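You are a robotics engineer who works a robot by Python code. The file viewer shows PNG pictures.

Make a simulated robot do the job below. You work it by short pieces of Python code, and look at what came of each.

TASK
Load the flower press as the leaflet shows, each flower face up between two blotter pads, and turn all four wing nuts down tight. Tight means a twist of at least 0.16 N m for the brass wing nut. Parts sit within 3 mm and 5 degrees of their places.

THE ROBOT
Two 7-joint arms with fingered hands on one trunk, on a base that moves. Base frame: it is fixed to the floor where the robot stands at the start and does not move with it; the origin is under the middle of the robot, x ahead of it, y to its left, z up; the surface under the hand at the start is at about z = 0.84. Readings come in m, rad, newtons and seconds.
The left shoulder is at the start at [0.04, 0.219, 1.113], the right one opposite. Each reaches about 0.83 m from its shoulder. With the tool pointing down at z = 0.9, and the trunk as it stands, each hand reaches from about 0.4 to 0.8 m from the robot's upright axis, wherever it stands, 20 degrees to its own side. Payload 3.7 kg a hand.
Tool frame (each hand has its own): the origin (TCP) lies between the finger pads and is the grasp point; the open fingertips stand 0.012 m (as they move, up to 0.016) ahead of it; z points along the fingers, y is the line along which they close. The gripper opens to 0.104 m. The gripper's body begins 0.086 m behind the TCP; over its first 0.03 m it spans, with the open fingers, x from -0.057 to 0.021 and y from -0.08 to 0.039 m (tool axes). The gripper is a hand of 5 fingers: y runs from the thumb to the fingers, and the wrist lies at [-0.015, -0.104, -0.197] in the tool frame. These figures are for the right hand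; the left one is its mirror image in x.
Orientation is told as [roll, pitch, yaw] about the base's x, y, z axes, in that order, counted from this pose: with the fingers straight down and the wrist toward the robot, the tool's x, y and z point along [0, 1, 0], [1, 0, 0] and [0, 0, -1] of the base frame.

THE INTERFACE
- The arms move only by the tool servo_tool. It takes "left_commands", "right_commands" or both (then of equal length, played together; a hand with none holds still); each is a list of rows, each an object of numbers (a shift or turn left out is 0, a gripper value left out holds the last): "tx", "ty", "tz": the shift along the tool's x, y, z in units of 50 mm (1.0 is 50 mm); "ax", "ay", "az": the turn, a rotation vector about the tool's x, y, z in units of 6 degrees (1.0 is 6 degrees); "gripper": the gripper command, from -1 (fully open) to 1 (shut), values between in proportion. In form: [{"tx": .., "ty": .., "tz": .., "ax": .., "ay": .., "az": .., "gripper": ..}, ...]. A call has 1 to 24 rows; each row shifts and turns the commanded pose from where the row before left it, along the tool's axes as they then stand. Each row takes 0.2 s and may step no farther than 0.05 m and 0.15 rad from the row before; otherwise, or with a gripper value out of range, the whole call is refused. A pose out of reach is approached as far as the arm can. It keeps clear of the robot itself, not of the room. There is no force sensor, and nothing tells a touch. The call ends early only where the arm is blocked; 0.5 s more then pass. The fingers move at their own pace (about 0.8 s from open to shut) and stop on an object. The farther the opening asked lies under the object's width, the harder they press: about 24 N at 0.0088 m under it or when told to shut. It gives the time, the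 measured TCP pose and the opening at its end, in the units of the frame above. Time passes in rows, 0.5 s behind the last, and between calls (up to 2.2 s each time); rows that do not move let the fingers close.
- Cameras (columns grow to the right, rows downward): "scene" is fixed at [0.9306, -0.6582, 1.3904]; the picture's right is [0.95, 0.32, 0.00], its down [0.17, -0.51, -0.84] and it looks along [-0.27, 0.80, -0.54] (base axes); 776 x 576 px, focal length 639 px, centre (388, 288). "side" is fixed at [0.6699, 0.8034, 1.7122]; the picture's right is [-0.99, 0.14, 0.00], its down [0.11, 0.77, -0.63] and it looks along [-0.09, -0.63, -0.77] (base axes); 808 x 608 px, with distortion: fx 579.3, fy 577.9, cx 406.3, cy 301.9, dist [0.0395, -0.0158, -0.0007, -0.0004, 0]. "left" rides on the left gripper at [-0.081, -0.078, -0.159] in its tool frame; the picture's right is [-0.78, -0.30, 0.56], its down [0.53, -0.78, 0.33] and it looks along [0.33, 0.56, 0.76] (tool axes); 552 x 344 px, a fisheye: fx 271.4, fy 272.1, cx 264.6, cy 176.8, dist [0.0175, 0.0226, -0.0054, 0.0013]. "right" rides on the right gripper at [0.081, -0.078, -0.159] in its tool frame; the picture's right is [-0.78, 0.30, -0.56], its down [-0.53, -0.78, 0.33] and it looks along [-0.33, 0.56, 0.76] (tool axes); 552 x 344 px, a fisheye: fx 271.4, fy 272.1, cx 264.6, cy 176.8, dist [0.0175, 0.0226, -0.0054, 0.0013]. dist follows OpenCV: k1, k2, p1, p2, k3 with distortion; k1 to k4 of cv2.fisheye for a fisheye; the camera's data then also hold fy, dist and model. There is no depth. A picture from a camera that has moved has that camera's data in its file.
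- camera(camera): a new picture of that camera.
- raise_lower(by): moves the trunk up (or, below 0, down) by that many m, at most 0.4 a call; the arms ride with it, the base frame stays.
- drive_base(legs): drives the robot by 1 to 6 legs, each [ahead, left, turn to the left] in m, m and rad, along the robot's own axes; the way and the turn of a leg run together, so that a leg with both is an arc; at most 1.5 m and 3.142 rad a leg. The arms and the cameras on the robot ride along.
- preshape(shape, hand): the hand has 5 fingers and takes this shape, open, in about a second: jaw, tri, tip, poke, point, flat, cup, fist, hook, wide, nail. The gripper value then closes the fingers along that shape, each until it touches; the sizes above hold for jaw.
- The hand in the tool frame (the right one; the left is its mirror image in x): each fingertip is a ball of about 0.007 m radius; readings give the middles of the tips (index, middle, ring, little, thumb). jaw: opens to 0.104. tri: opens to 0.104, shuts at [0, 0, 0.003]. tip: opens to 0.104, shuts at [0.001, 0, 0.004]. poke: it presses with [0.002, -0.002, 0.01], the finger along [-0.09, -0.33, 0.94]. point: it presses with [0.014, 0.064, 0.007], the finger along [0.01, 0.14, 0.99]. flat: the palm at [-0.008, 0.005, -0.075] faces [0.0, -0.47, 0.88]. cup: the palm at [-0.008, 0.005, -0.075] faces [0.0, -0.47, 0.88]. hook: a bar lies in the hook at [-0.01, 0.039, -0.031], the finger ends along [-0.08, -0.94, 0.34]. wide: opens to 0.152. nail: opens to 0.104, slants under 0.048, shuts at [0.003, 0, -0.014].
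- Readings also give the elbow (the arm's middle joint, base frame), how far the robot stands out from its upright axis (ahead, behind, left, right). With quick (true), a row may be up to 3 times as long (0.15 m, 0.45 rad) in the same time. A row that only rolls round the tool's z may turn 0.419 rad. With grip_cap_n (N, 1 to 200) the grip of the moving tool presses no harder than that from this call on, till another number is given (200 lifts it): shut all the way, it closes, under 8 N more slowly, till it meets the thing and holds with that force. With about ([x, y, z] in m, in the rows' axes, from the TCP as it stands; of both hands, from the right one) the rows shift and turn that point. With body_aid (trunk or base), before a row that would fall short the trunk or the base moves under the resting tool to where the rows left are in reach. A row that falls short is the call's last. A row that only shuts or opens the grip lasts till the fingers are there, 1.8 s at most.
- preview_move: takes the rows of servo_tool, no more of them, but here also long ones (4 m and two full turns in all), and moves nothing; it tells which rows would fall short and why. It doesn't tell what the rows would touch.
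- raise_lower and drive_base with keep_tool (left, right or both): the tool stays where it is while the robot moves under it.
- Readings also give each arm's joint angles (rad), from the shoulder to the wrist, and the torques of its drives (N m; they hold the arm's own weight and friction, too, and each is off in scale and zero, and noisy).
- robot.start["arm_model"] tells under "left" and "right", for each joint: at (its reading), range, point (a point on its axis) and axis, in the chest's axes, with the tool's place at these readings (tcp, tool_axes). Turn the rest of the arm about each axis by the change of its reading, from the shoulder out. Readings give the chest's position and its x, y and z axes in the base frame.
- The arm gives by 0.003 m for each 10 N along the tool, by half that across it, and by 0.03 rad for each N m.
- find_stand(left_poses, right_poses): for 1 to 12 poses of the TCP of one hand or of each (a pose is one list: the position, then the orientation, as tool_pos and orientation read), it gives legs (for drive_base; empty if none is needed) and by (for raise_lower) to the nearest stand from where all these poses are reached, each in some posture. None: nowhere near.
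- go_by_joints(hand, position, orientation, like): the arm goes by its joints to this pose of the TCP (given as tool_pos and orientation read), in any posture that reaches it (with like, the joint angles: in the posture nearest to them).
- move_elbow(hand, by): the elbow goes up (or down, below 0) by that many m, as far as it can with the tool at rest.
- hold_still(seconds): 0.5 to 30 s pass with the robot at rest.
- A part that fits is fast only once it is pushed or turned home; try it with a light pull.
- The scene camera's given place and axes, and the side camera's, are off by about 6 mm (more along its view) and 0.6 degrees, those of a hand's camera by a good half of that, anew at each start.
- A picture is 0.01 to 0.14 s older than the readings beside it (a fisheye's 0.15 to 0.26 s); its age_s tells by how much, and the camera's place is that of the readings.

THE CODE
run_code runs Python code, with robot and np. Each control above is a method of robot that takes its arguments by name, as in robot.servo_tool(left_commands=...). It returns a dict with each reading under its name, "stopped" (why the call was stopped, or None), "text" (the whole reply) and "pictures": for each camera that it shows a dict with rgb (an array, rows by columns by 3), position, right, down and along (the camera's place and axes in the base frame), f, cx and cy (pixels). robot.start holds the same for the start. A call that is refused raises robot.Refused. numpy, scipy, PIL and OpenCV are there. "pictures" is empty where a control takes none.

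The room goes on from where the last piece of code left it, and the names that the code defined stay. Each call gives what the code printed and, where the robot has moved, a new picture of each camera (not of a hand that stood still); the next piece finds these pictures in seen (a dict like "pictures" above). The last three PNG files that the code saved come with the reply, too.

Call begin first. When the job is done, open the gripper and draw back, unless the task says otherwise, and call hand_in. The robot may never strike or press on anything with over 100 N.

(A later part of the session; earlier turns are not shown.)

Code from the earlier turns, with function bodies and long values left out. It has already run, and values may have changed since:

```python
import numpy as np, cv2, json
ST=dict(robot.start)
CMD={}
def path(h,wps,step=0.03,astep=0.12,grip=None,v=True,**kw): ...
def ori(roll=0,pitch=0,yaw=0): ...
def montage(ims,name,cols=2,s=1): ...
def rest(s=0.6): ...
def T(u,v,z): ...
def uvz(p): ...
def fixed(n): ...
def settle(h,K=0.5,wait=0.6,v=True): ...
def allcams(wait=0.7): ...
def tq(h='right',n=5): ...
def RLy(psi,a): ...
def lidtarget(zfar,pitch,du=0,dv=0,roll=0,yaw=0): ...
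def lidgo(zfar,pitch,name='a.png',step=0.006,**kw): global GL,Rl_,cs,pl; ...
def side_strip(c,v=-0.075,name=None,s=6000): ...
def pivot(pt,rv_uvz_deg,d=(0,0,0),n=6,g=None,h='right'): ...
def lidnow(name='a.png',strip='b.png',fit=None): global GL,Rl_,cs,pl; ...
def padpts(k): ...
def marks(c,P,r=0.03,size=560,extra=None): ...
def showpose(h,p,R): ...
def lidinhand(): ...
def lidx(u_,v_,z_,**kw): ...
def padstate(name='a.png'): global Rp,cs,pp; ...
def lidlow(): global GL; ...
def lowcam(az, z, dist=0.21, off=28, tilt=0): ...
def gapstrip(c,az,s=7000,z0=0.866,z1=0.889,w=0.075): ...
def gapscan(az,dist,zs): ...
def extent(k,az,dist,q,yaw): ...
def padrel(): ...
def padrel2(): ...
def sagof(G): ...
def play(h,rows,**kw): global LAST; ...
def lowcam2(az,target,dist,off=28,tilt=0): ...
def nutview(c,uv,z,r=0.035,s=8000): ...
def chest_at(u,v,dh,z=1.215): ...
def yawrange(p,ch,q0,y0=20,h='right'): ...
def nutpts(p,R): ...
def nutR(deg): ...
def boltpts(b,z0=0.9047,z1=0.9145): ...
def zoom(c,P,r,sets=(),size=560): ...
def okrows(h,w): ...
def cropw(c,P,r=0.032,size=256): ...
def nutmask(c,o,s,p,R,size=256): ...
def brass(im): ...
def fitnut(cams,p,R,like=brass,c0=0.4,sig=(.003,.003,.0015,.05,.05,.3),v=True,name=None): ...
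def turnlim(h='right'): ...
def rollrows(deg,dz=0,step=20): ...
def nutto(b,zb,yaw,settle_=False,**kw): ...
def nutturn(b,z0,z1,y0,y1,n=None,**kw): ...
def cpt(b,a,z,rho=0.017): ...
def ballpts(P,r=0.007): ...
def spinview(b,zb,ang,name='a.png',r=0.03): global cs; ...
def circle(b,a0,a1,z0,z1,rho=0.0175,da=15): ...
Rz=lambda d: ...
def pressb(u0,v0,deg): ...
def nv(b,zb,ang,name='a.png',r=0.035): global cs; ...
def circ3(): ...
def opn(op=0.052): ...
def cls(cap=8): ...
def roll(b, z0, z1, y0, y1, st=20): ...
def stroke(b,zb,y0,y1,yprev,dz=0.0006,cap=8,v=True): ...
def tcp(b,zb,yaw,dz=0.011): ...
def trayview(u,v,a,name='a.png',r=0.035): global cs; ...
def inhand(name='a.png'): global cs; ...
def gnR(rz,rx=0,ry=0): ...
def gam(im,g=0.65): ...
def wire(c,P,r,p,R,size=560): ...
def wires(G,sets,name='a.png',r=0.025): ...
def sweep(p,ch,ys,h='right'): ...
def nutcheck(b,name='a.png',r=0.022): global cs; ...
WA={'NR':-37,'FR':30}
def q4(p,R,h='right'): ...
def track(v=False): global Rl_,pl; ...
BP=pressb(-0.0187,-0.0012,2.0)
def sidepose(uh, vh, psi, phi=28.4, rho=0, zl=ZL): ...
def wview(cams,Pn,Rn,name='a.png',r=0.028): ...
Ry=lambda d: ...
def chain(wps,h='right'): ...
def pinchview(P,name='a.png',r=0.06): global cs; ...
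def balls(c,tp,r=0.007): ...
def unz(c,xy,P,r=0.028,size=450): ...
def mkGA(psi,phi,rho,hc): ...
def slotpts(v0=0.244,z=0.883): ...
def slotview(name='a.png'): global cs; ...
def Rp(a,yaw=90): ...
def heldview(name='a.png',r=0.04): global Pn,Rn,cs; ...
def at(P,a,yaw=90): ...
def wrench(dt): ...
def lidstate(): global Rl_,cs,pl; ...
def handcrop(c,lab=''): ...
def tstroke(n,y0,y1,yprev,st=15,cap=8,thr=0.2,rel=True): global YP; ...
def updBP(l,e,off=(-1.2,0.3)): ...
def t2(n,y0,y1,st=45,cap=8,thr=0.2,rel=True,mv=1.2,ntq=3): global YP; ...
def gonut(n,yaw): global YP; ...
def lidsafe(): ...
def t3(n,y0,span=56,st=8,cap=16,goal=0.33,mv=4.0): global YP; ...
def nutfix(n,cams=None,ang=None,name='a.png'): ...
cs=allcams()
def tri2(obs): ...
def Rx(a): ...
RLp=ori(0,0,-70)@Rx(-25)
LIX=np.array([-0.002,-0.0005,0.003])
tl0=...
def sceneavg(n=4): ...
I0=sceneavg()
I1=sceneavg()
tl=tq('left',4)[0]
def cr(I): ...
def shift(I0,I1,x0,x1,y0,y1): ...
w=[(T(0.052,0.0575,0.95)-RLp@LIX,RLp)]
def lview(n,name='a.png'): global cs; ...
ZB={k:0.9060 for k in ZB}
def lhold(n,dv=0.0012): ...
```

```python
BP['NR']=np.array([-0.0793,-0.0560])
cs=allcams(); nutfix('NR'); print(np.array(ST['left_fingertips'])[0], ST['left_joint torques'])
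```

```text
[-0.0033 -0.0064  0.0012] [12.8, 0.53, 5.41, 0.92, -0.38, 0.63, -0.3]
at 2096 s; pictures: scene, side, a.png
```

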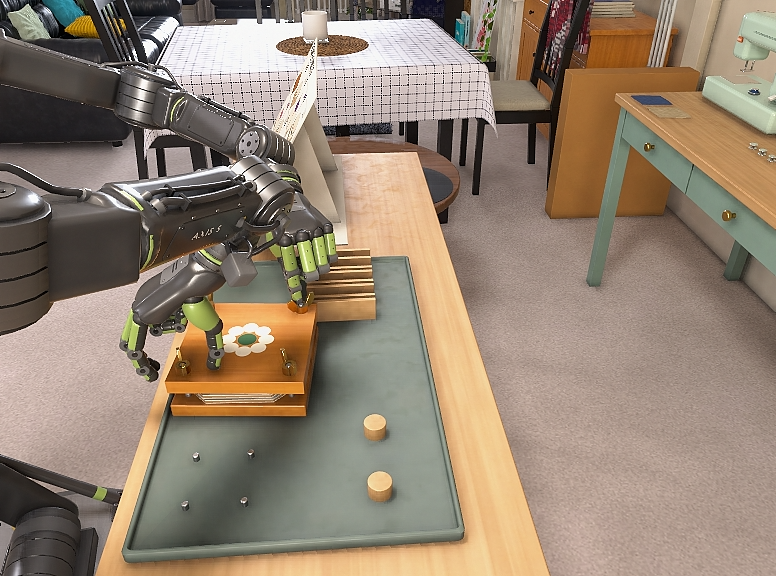

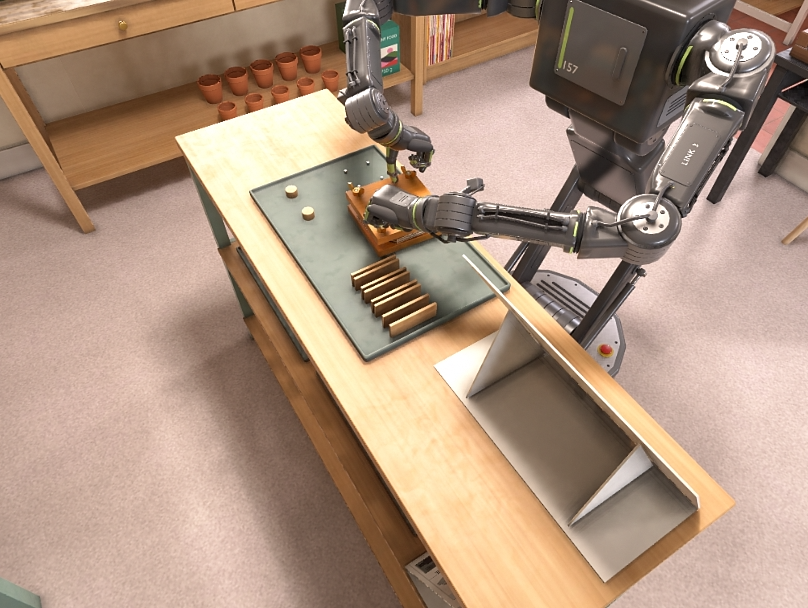

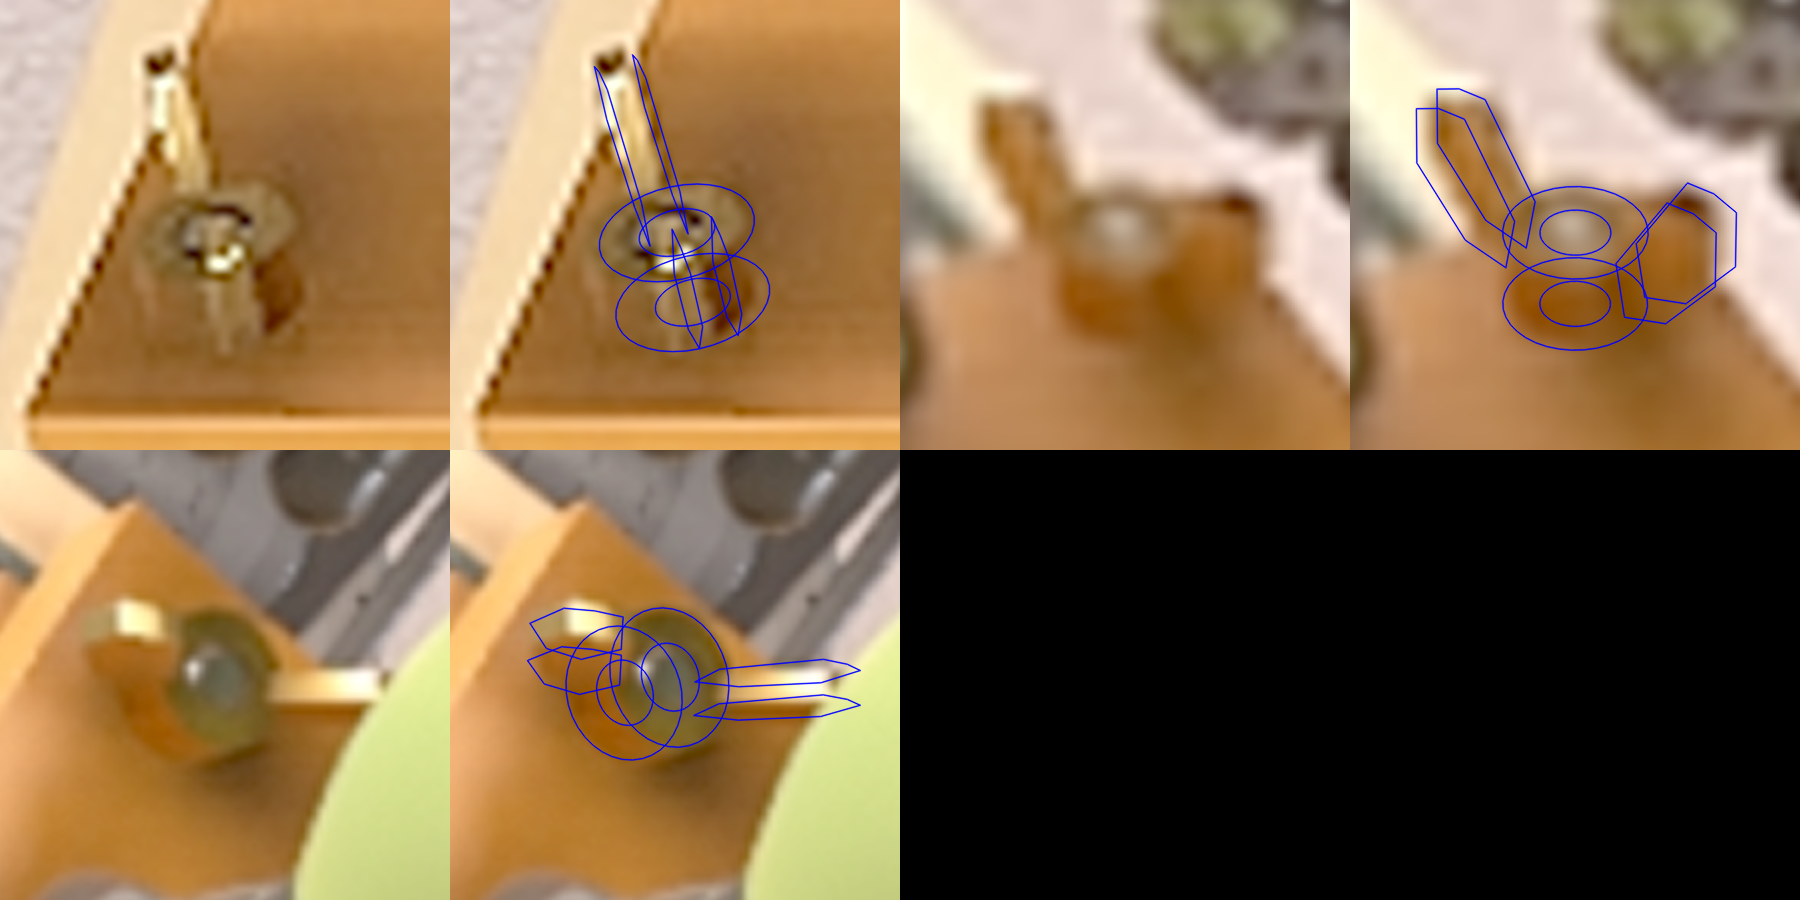

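```python
BP['NR']=np.array([-0.0796,-0.0565])
def tcp(b,zb,yaw,dz=0.012): return T(*b,max(zb+dz,0.9165)),ori(0,0,yaw)
c0,c1=t3('NR',186,span=56,cap=22,goal=0.38)
print(np.array(ST['left_fingertips'])[0], ST['left_joint torques'])
```

```text
NR [-12.5   1.1 895.7] [-0.5  0.2 -4.9] G [-0.   0.4  0. ]
y  178 F [-4.3 -2.3 -0.3] Tz 0.14 yawerr -0.4 err [-0.6  1.   0.7] tips [  8.   8.  -6.  11.   0. -12.] lid [-13.2   4.2 893.7] [-0.7  0.1 -5.6]
y  170 F [-4.3 -3.3 -0.8] Tz 0.31 yawerr -0.3 err [1.1 0.5 1.3] tips [  6.   4. -10.  10.   4.  -7.] lid [-13.2   2.  896.9] [-0.7  0.1 -5.8]
y  162 F [-2.6 -1.2 -2.9] Tz 0.04 yawerr -0.2 err [0.6 1.  2.4] tips [  9.   2. -10.  11.   1.  -8.] lid [-13.1   4.1 896.4] [-0.6  0.1 -5.2]
y  154 F [-1.8 -0.5 -4.2] Tz 0.07 yawerr -0.2 err [1.2 0.6 2.5] tips [ 8.  3. -9. 12. -1. -7.] lid [-13.2   3.8 896.9] [-0.8  1.  -5.1]
y  146 F [-4.4 -1.9 -3.3] Tz 0.11 yawerr -0.7 err [2.3 1.5 2.7] tips [  7.  -1. -10.  12.  -2.  -8.] lid [-12.7   4.7 895.8] [-0.5  0.1 -4.7]
y  138 F [-7.1 -2.8 -1.7] Tz 0.35 yawerr -0.9 err [1.9 2.6 1.6] tips [ 7. -5. -9. 12. -3. -8.] lid [-12.4   6.2 895.7] [-0.5 -0.6 -5.6]
y  130 F [-6.5 -2.8 -2.5] Tz 0.51 yawerr -1.2 err [2.6 2.5 2. ] tips [ 7. -3. -9. 13. -3. -7.] lid [-12.3   5.8 895.9] [-0.3 -0.6 -5.9]
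release: dtau [ 2.87  0.38  2.08 -1.82 -0.26  1.37  0.18] wrench [-5.12 -2.69 -2.79  0.02 -0.01  0.48] +-0.05
lid [-13.3   7.5 895. ] [-0.5 -0.4 -8.8]
torque
[-0.003  -0.0063  0.0004] [11.66, 0.02, 4.11, 2.75, -0.09, 0.21, -0.14]
at 2156 s; pictures: scene, right, side, s.png
```

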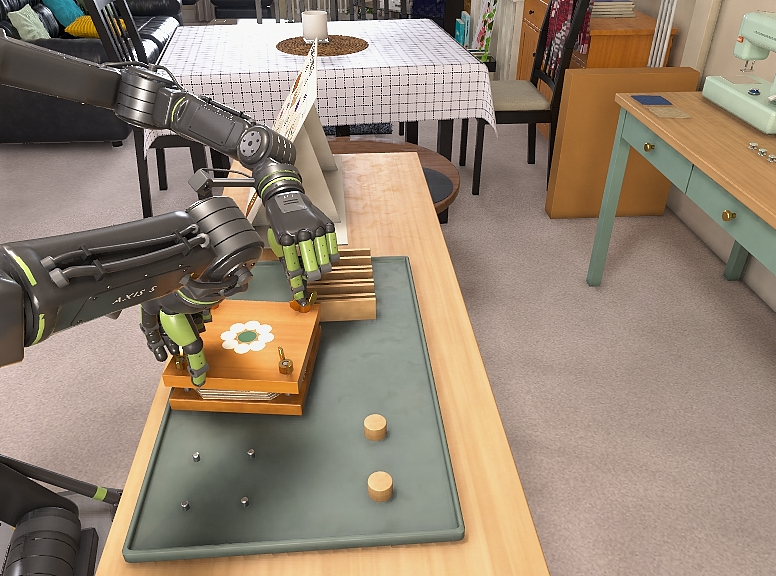

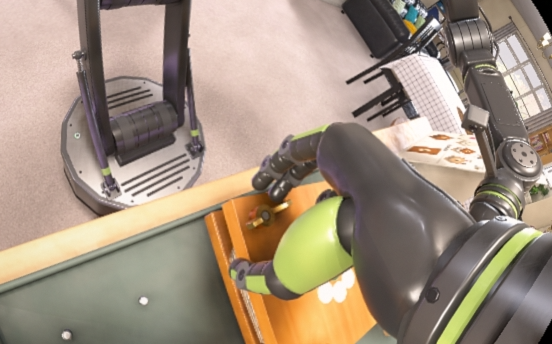

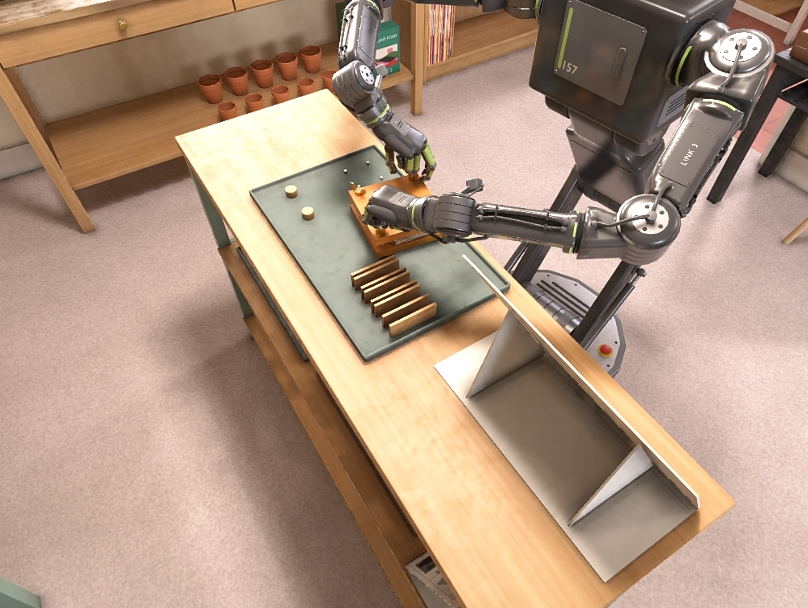

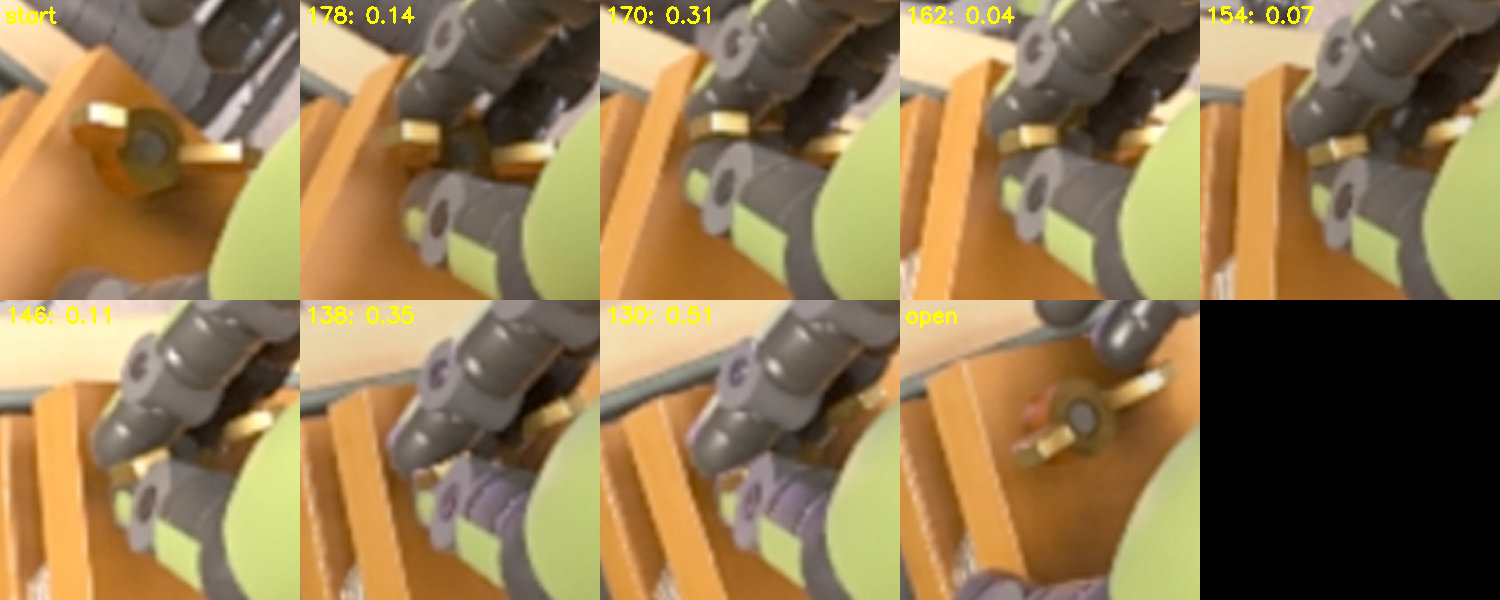

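```python
WA['NR']=92
p,R=CMD['left']; path('left',[(p+[0,0,0.012],R)],step=0.003,v=False); path('left',[(p+[0,0,0.05],R)],step=0.015)
p,R=CMD['right']; path('right',[(p+[0,0,0.04],R)],step=0.015)
l,e=lidstate(); print(l,e); l,e=lidstate(); print(l,e)
montage([gam(zoom(c,T(l[0]/1e3,l[1]/1e3,0.885),0.14,[],700),0.9) for c in cs],'a.png')
```

```text
left at [ 0.5945 -0.0356  0.9707] err mm [0.4 0.1 1.8] deg [-0.03 -0.03 -0.43] op 0.0
right at [ 0.5173 -0.1967  0.9574] err mm [-0.5 -0.3 -0.6] deg [ 0.2   0.28 -0.01] op 0.0525
[-13.054    6.1564 896.0522] [-0.495  -0.1135 -8.9076]
[-13.1281   6.1287 896.0141] [-0.545  -0.0308 -8.9377]
at 2159 s; pictures: scene, right, left, side, a.png
```

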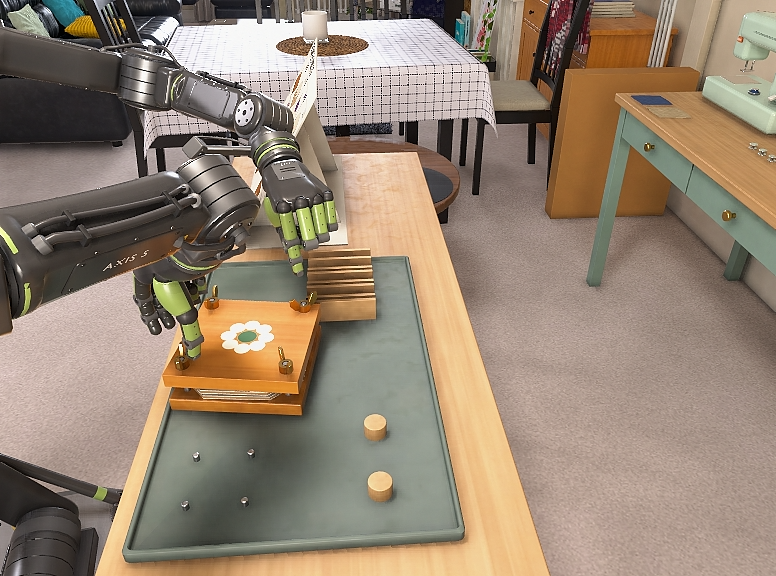

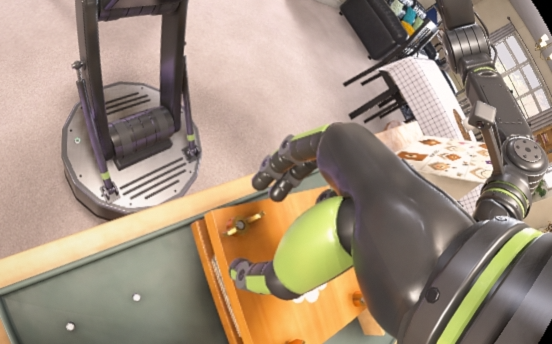

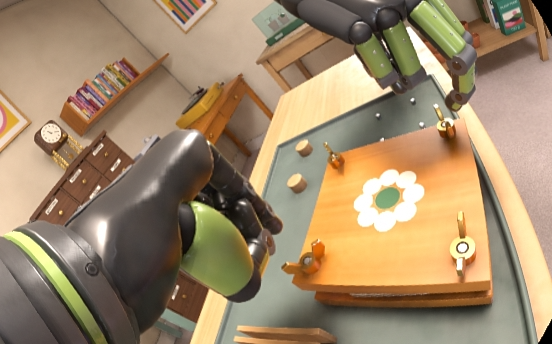

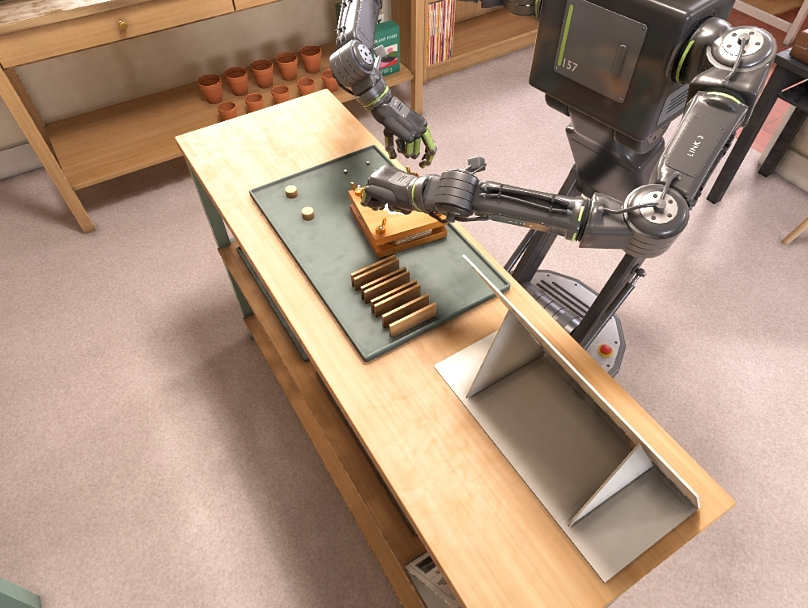

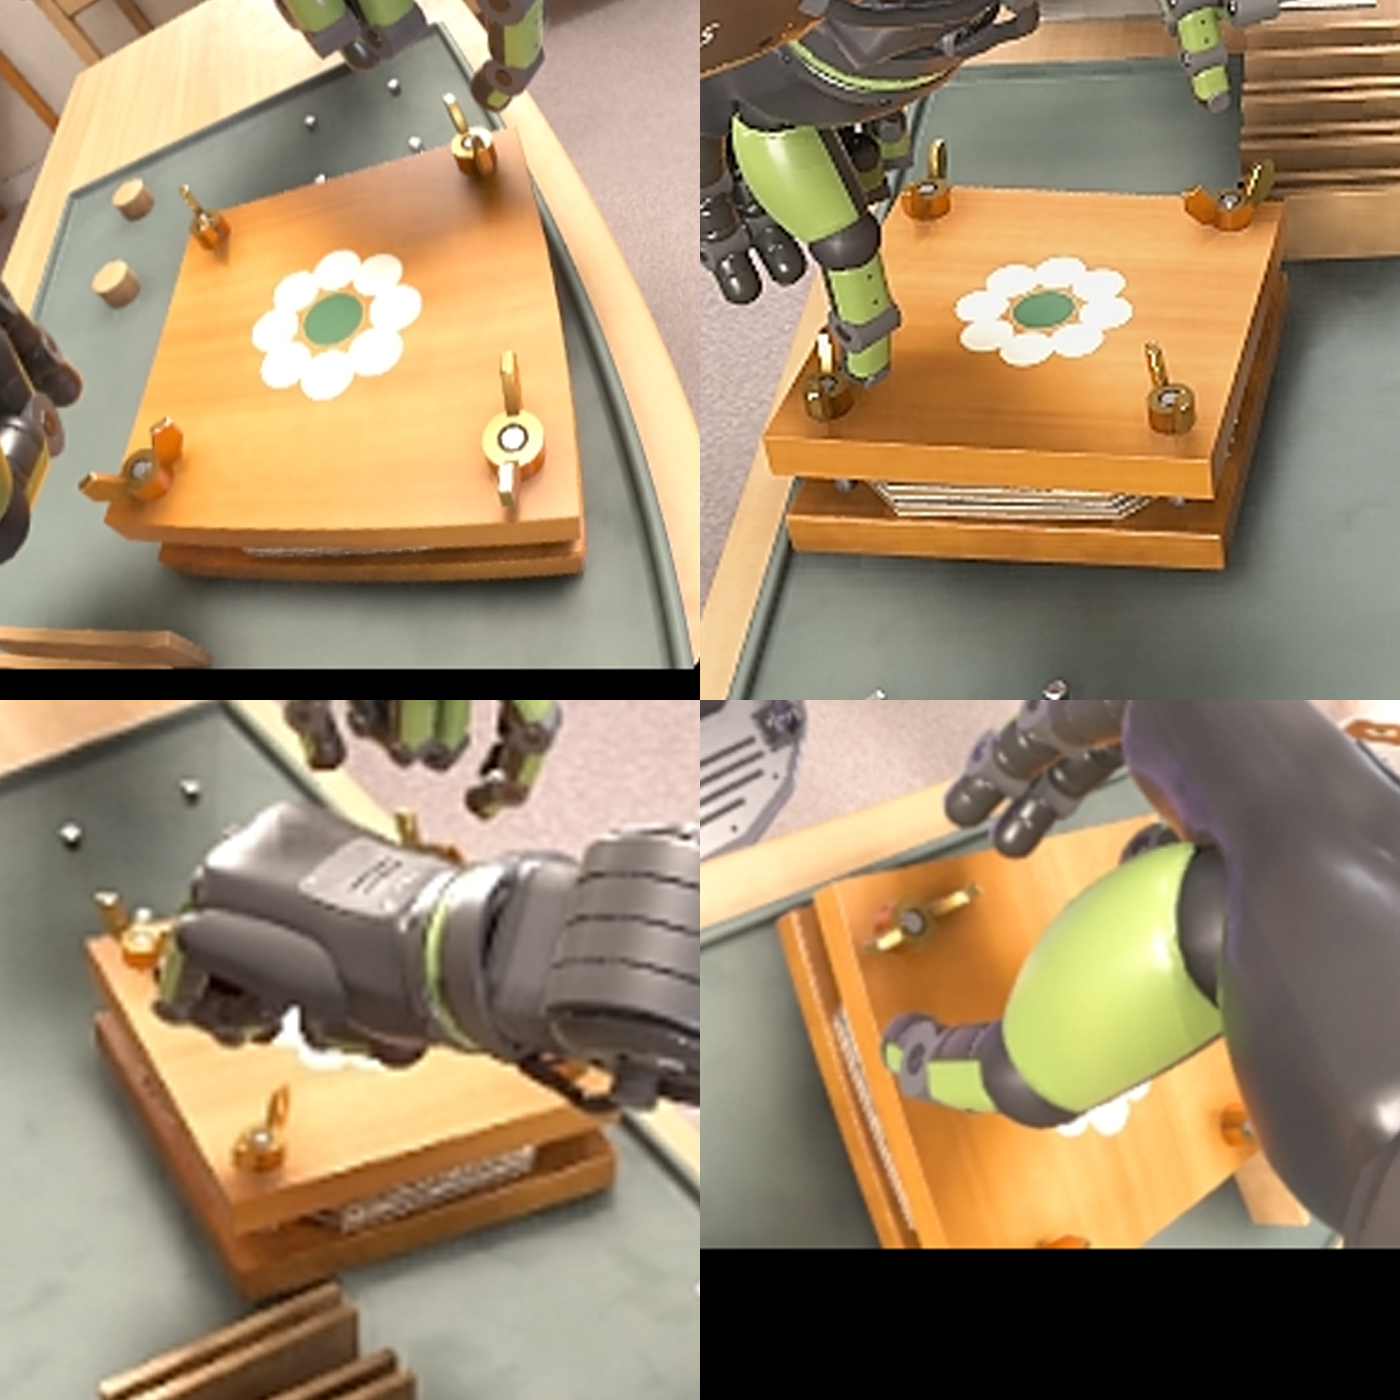

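```python
w=[(T(-0.02,0.16,1.0),RLp),(T(-0.135,0.33,1.03),ori(0,0,-40))]
if okrows('left',w): path('left',w)
updBP(l,e,off=(0,0)); WA['NL']=81; WA['FR']=117; WA['FL']=30; print(BP)
def tcp(b,zb,yaw,dz=0.0111): return T(*b,max(zb+dz,0.9165)),ori(0,0,yaw)
if gonut('NL',151):
    cs=allcams(); wview(cs,T(*BP['NL'],ZB['NL']),nutR(WA['NL']),r=0.026)
```

```text
left at [0.314  0.1393 1.0321] err mm [1.5 3.2 2.1] deg [-0.24  0.19 -0.12] op 0.0
{'FR': array([ 0.0385, -0.0648]), 'FL': array([0.0578, 0.0577]), 'NR': array([-0.084 , -0.0455]), 'NL': array([-0.0647,  0.077 ])}
right est [-63.8  76.4 917.5] err uvz [ 1.  -0.6  0.4] [-0.15  0.33  0.04]
at 2170 s; pictures: scene, right, left, side, a.png
```

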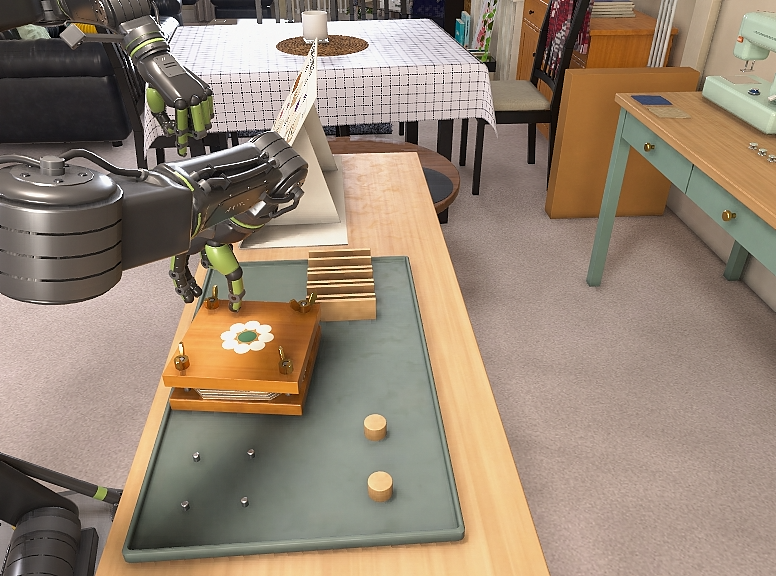

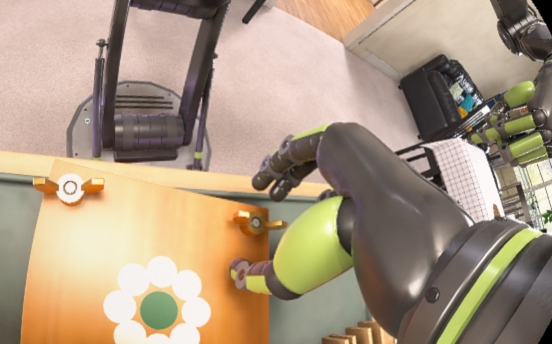

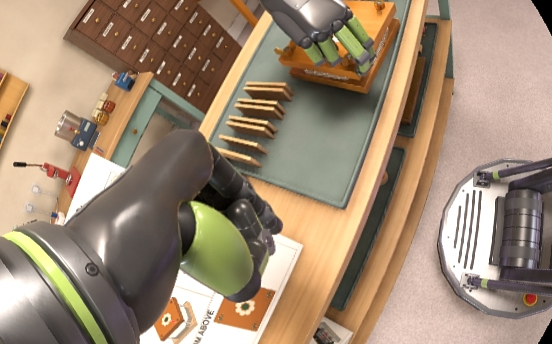

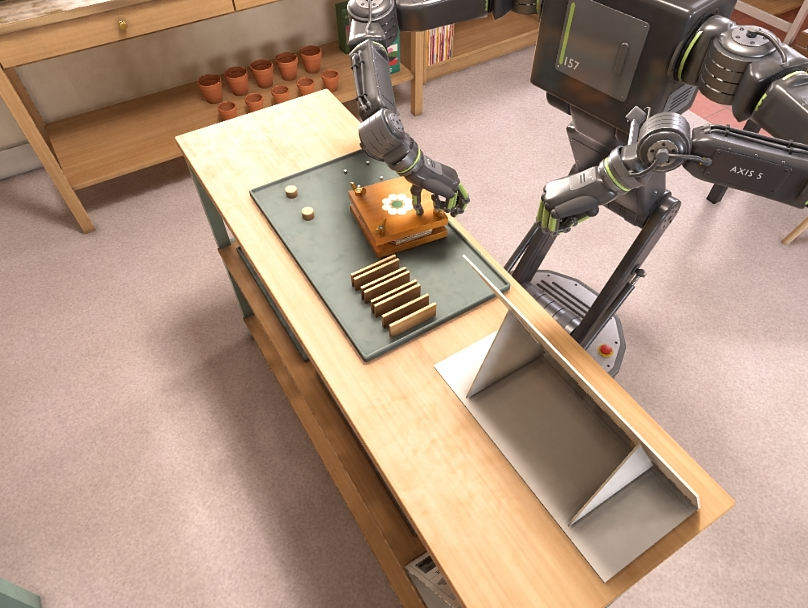

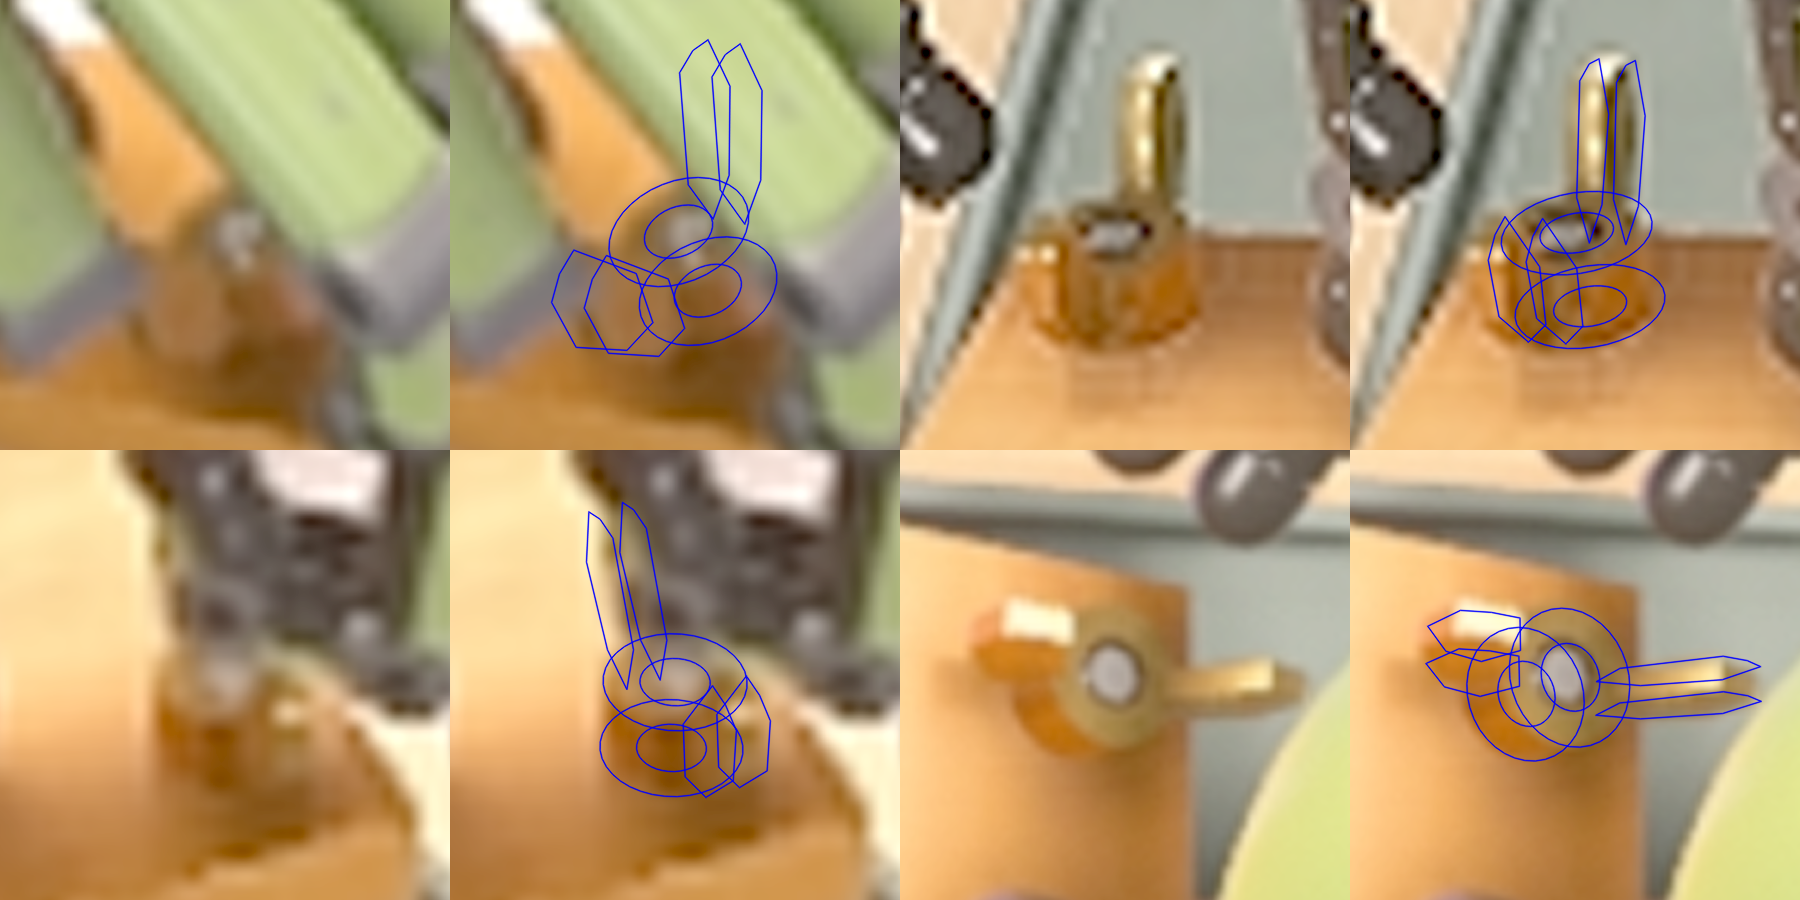

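```python
BP['NL']=np.array([-0.0656,0.0769])
c0,c1=t3('NL',151,span=64,cap=14,goal=0.33,mv=5)
```

```text
NL [-13.4   6.1 895.9] [-0.5 -0.4 -7.9] G [-0.5 -0.5  0. ]
y  143 F [-3.2 -0.5  1. ] Tz 0.09 yawerr -0.1 err [1.9 0.1 0.1] tips [  9.   7.  -8.  10.  -1. -13.] lid [-13.2   6.2 896. ] [-0.5  0.1 -7.3]
y  135 F [-2.8 -0.3 -1.1] Tz 0.20 yawerr -0.3 err [ 1.7 -1.1 -0.1] tips [  9.   5.  -9.  11.  -2. -14.] lid [-12.5   6.1 896.2] [-0.6  0.3 -7.6]
y  127 F [-3.4  0.5  0.1] Tz 0.25 yawerr -0.1 err [ 1.1 -1.   0.8] tips [  8.   5. -10.  11.   1. -13.] lid [-11.5   6.7 896.1] [-0.8  0.5 -8.5]
y  119 F [ 0.5 -0.3 -2.5] Tz 0.14 yawerr -0.2 err [0.3 0.5 0.5] tips [  9.   5.  -5.  11.   0. -12.] lid [-12.3   7.5 895.8] [-0.4 -0.5 -8.5]
y  111 F [ 1.1  2.2 -2.3] Tz 0.21 yawerr 0.0 err [-1.3 -0.1  1.1] tips [  8.  -2.  -5.  11.  -2. -11.] lid [-10.4   7.8 896.4] [-0.5  0.2 -9. ]
y  103 F [ 3.   1.  -2.3] Tz 0.27 yawerr -0.4 err [-0.8 -1.4  0.3] tips [  7.  -2.  -5.  11.  -3. -11.] lid [-10.4   7.4 896.3] [-0.8  0.7 -9.3]
y   95 F [-2.2  1.5 -0.4] Tz 0.21 yawerr -0.3 err [ 1.1 -0.4  0.2] tips [  5.  -4.  -8.  13.  -8. -11.] lid [ -9.9   7.2 896.4] [ -0.7  -0.6 -10.8]
y   87 F [-2.7  0.3 -0.1] Tz 0.29 yawerr -0.4 err [ 2.1  1.1 -0.1] tips [  5.  -4.  -8.  13.  -9. -10.] lid [ -9.1   7.2 896.3] [ -0.7  -0.3 -10.7]
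release: dtau [ 0.85  0.56  0.36 -1.24 -0.36  0.19  0.13] wrench [-2.45  0.28  0.17  0.03 -0.04  0.3 ] +-0.06
lid [ -9.3   6.9 895.9] [ -0.4   0.6 -10.4]
end
at 2232 s; pictures: scene, right, side, s.png
```

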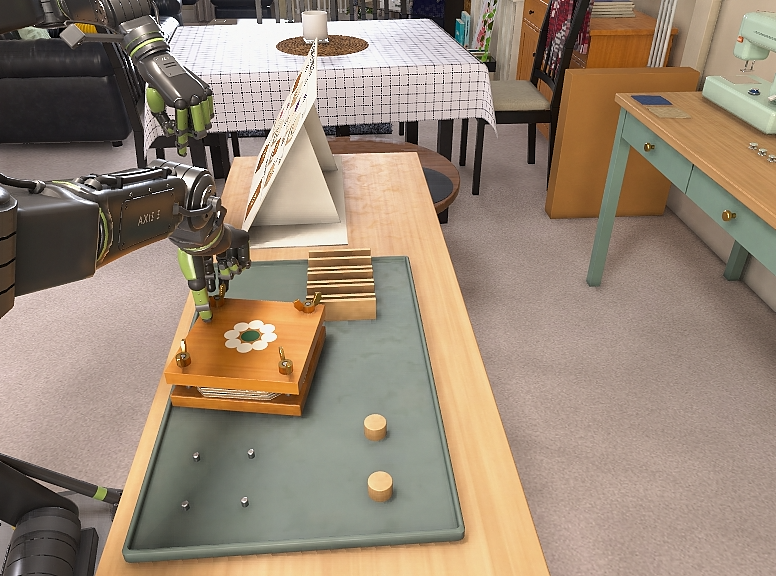

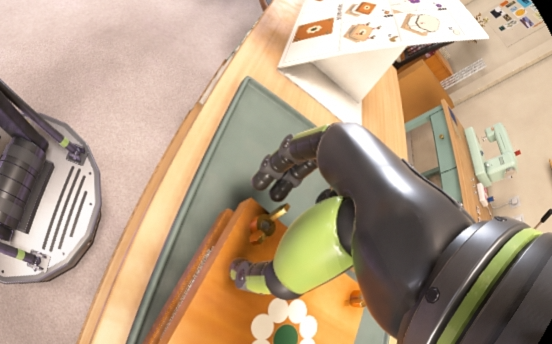

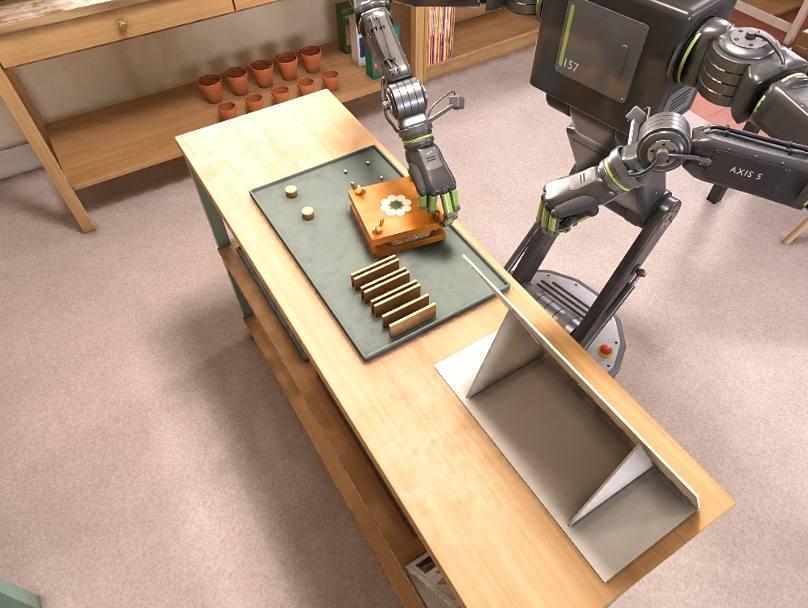

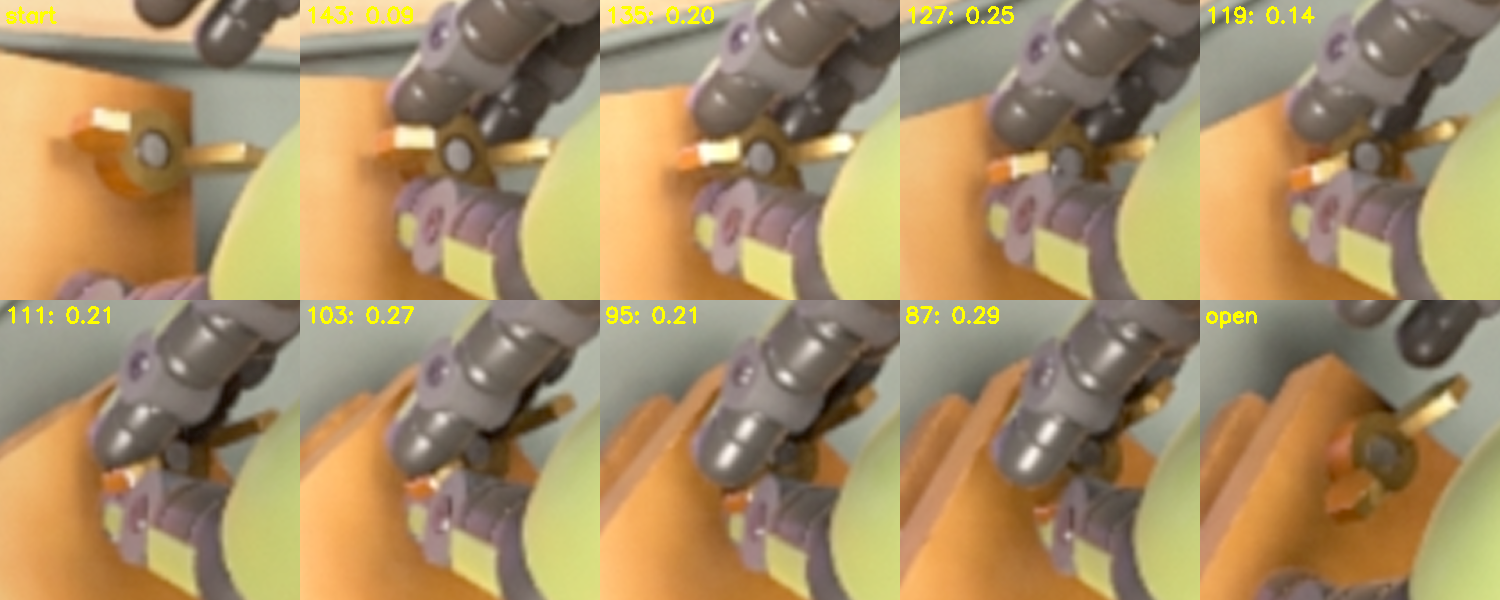

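```python
WA['NL']=65; WA['FR']=115; WA['FL']=28; WA['NR']=90
l,e=lidstate(); updBP(l,e,off=(0,0)); print(l,e,BP)
if gonut('FR',5):
    u,v=BP['NL']
    w=[(T(-0.10,0.24,1.01),RLp),(T(u,v+0.02,0.97)-RLp@LIX,RLp),(T(u,v,0.95)-RLp@LIX,RLp)]
    if okrows('left',w):
        path('left',w); settle('left',0.7); lidx(u,v,0.938,step=0.005); settle('left',0.5); lview('NL'); nutfix('FR',name='b.png')
```

```text
[ -9.2971   6.8318 895.9567] [ -0.4524   0.5981 -10.4735] {'FR': array([ 0.0404, -0.0654]), 'FL': array([0.0629, 0.0565]), 'NR': array([-0.0815, -0.0429]), 'NL': array([-0.059 ,  0.0791])}
right est [ 41.4 -64.2 916.3] err uvz [ 1.   1.2 -0.8] [0.09 0.12 0.22]
left at [ 0.4826 -0.0606  0.9538] err mm [-0.6  1.1  0.9] deg [ 0.03  0.24 -0.16] op 0.0
left est [-57.4  81.4 954.2] err uvz [-0.1  0.9  1.3] [ 0.16  0.17 -0.1 ]
left est [-56.8  80.5 939.6] err uvz [ 0.6  0.  -1.3] [ 0.12  0.27 -0.07]
left tip rel [ 0.1 -0.6 30.8]
at 2245 s; pictures: scene, right, left, side, a.png, b.png
```

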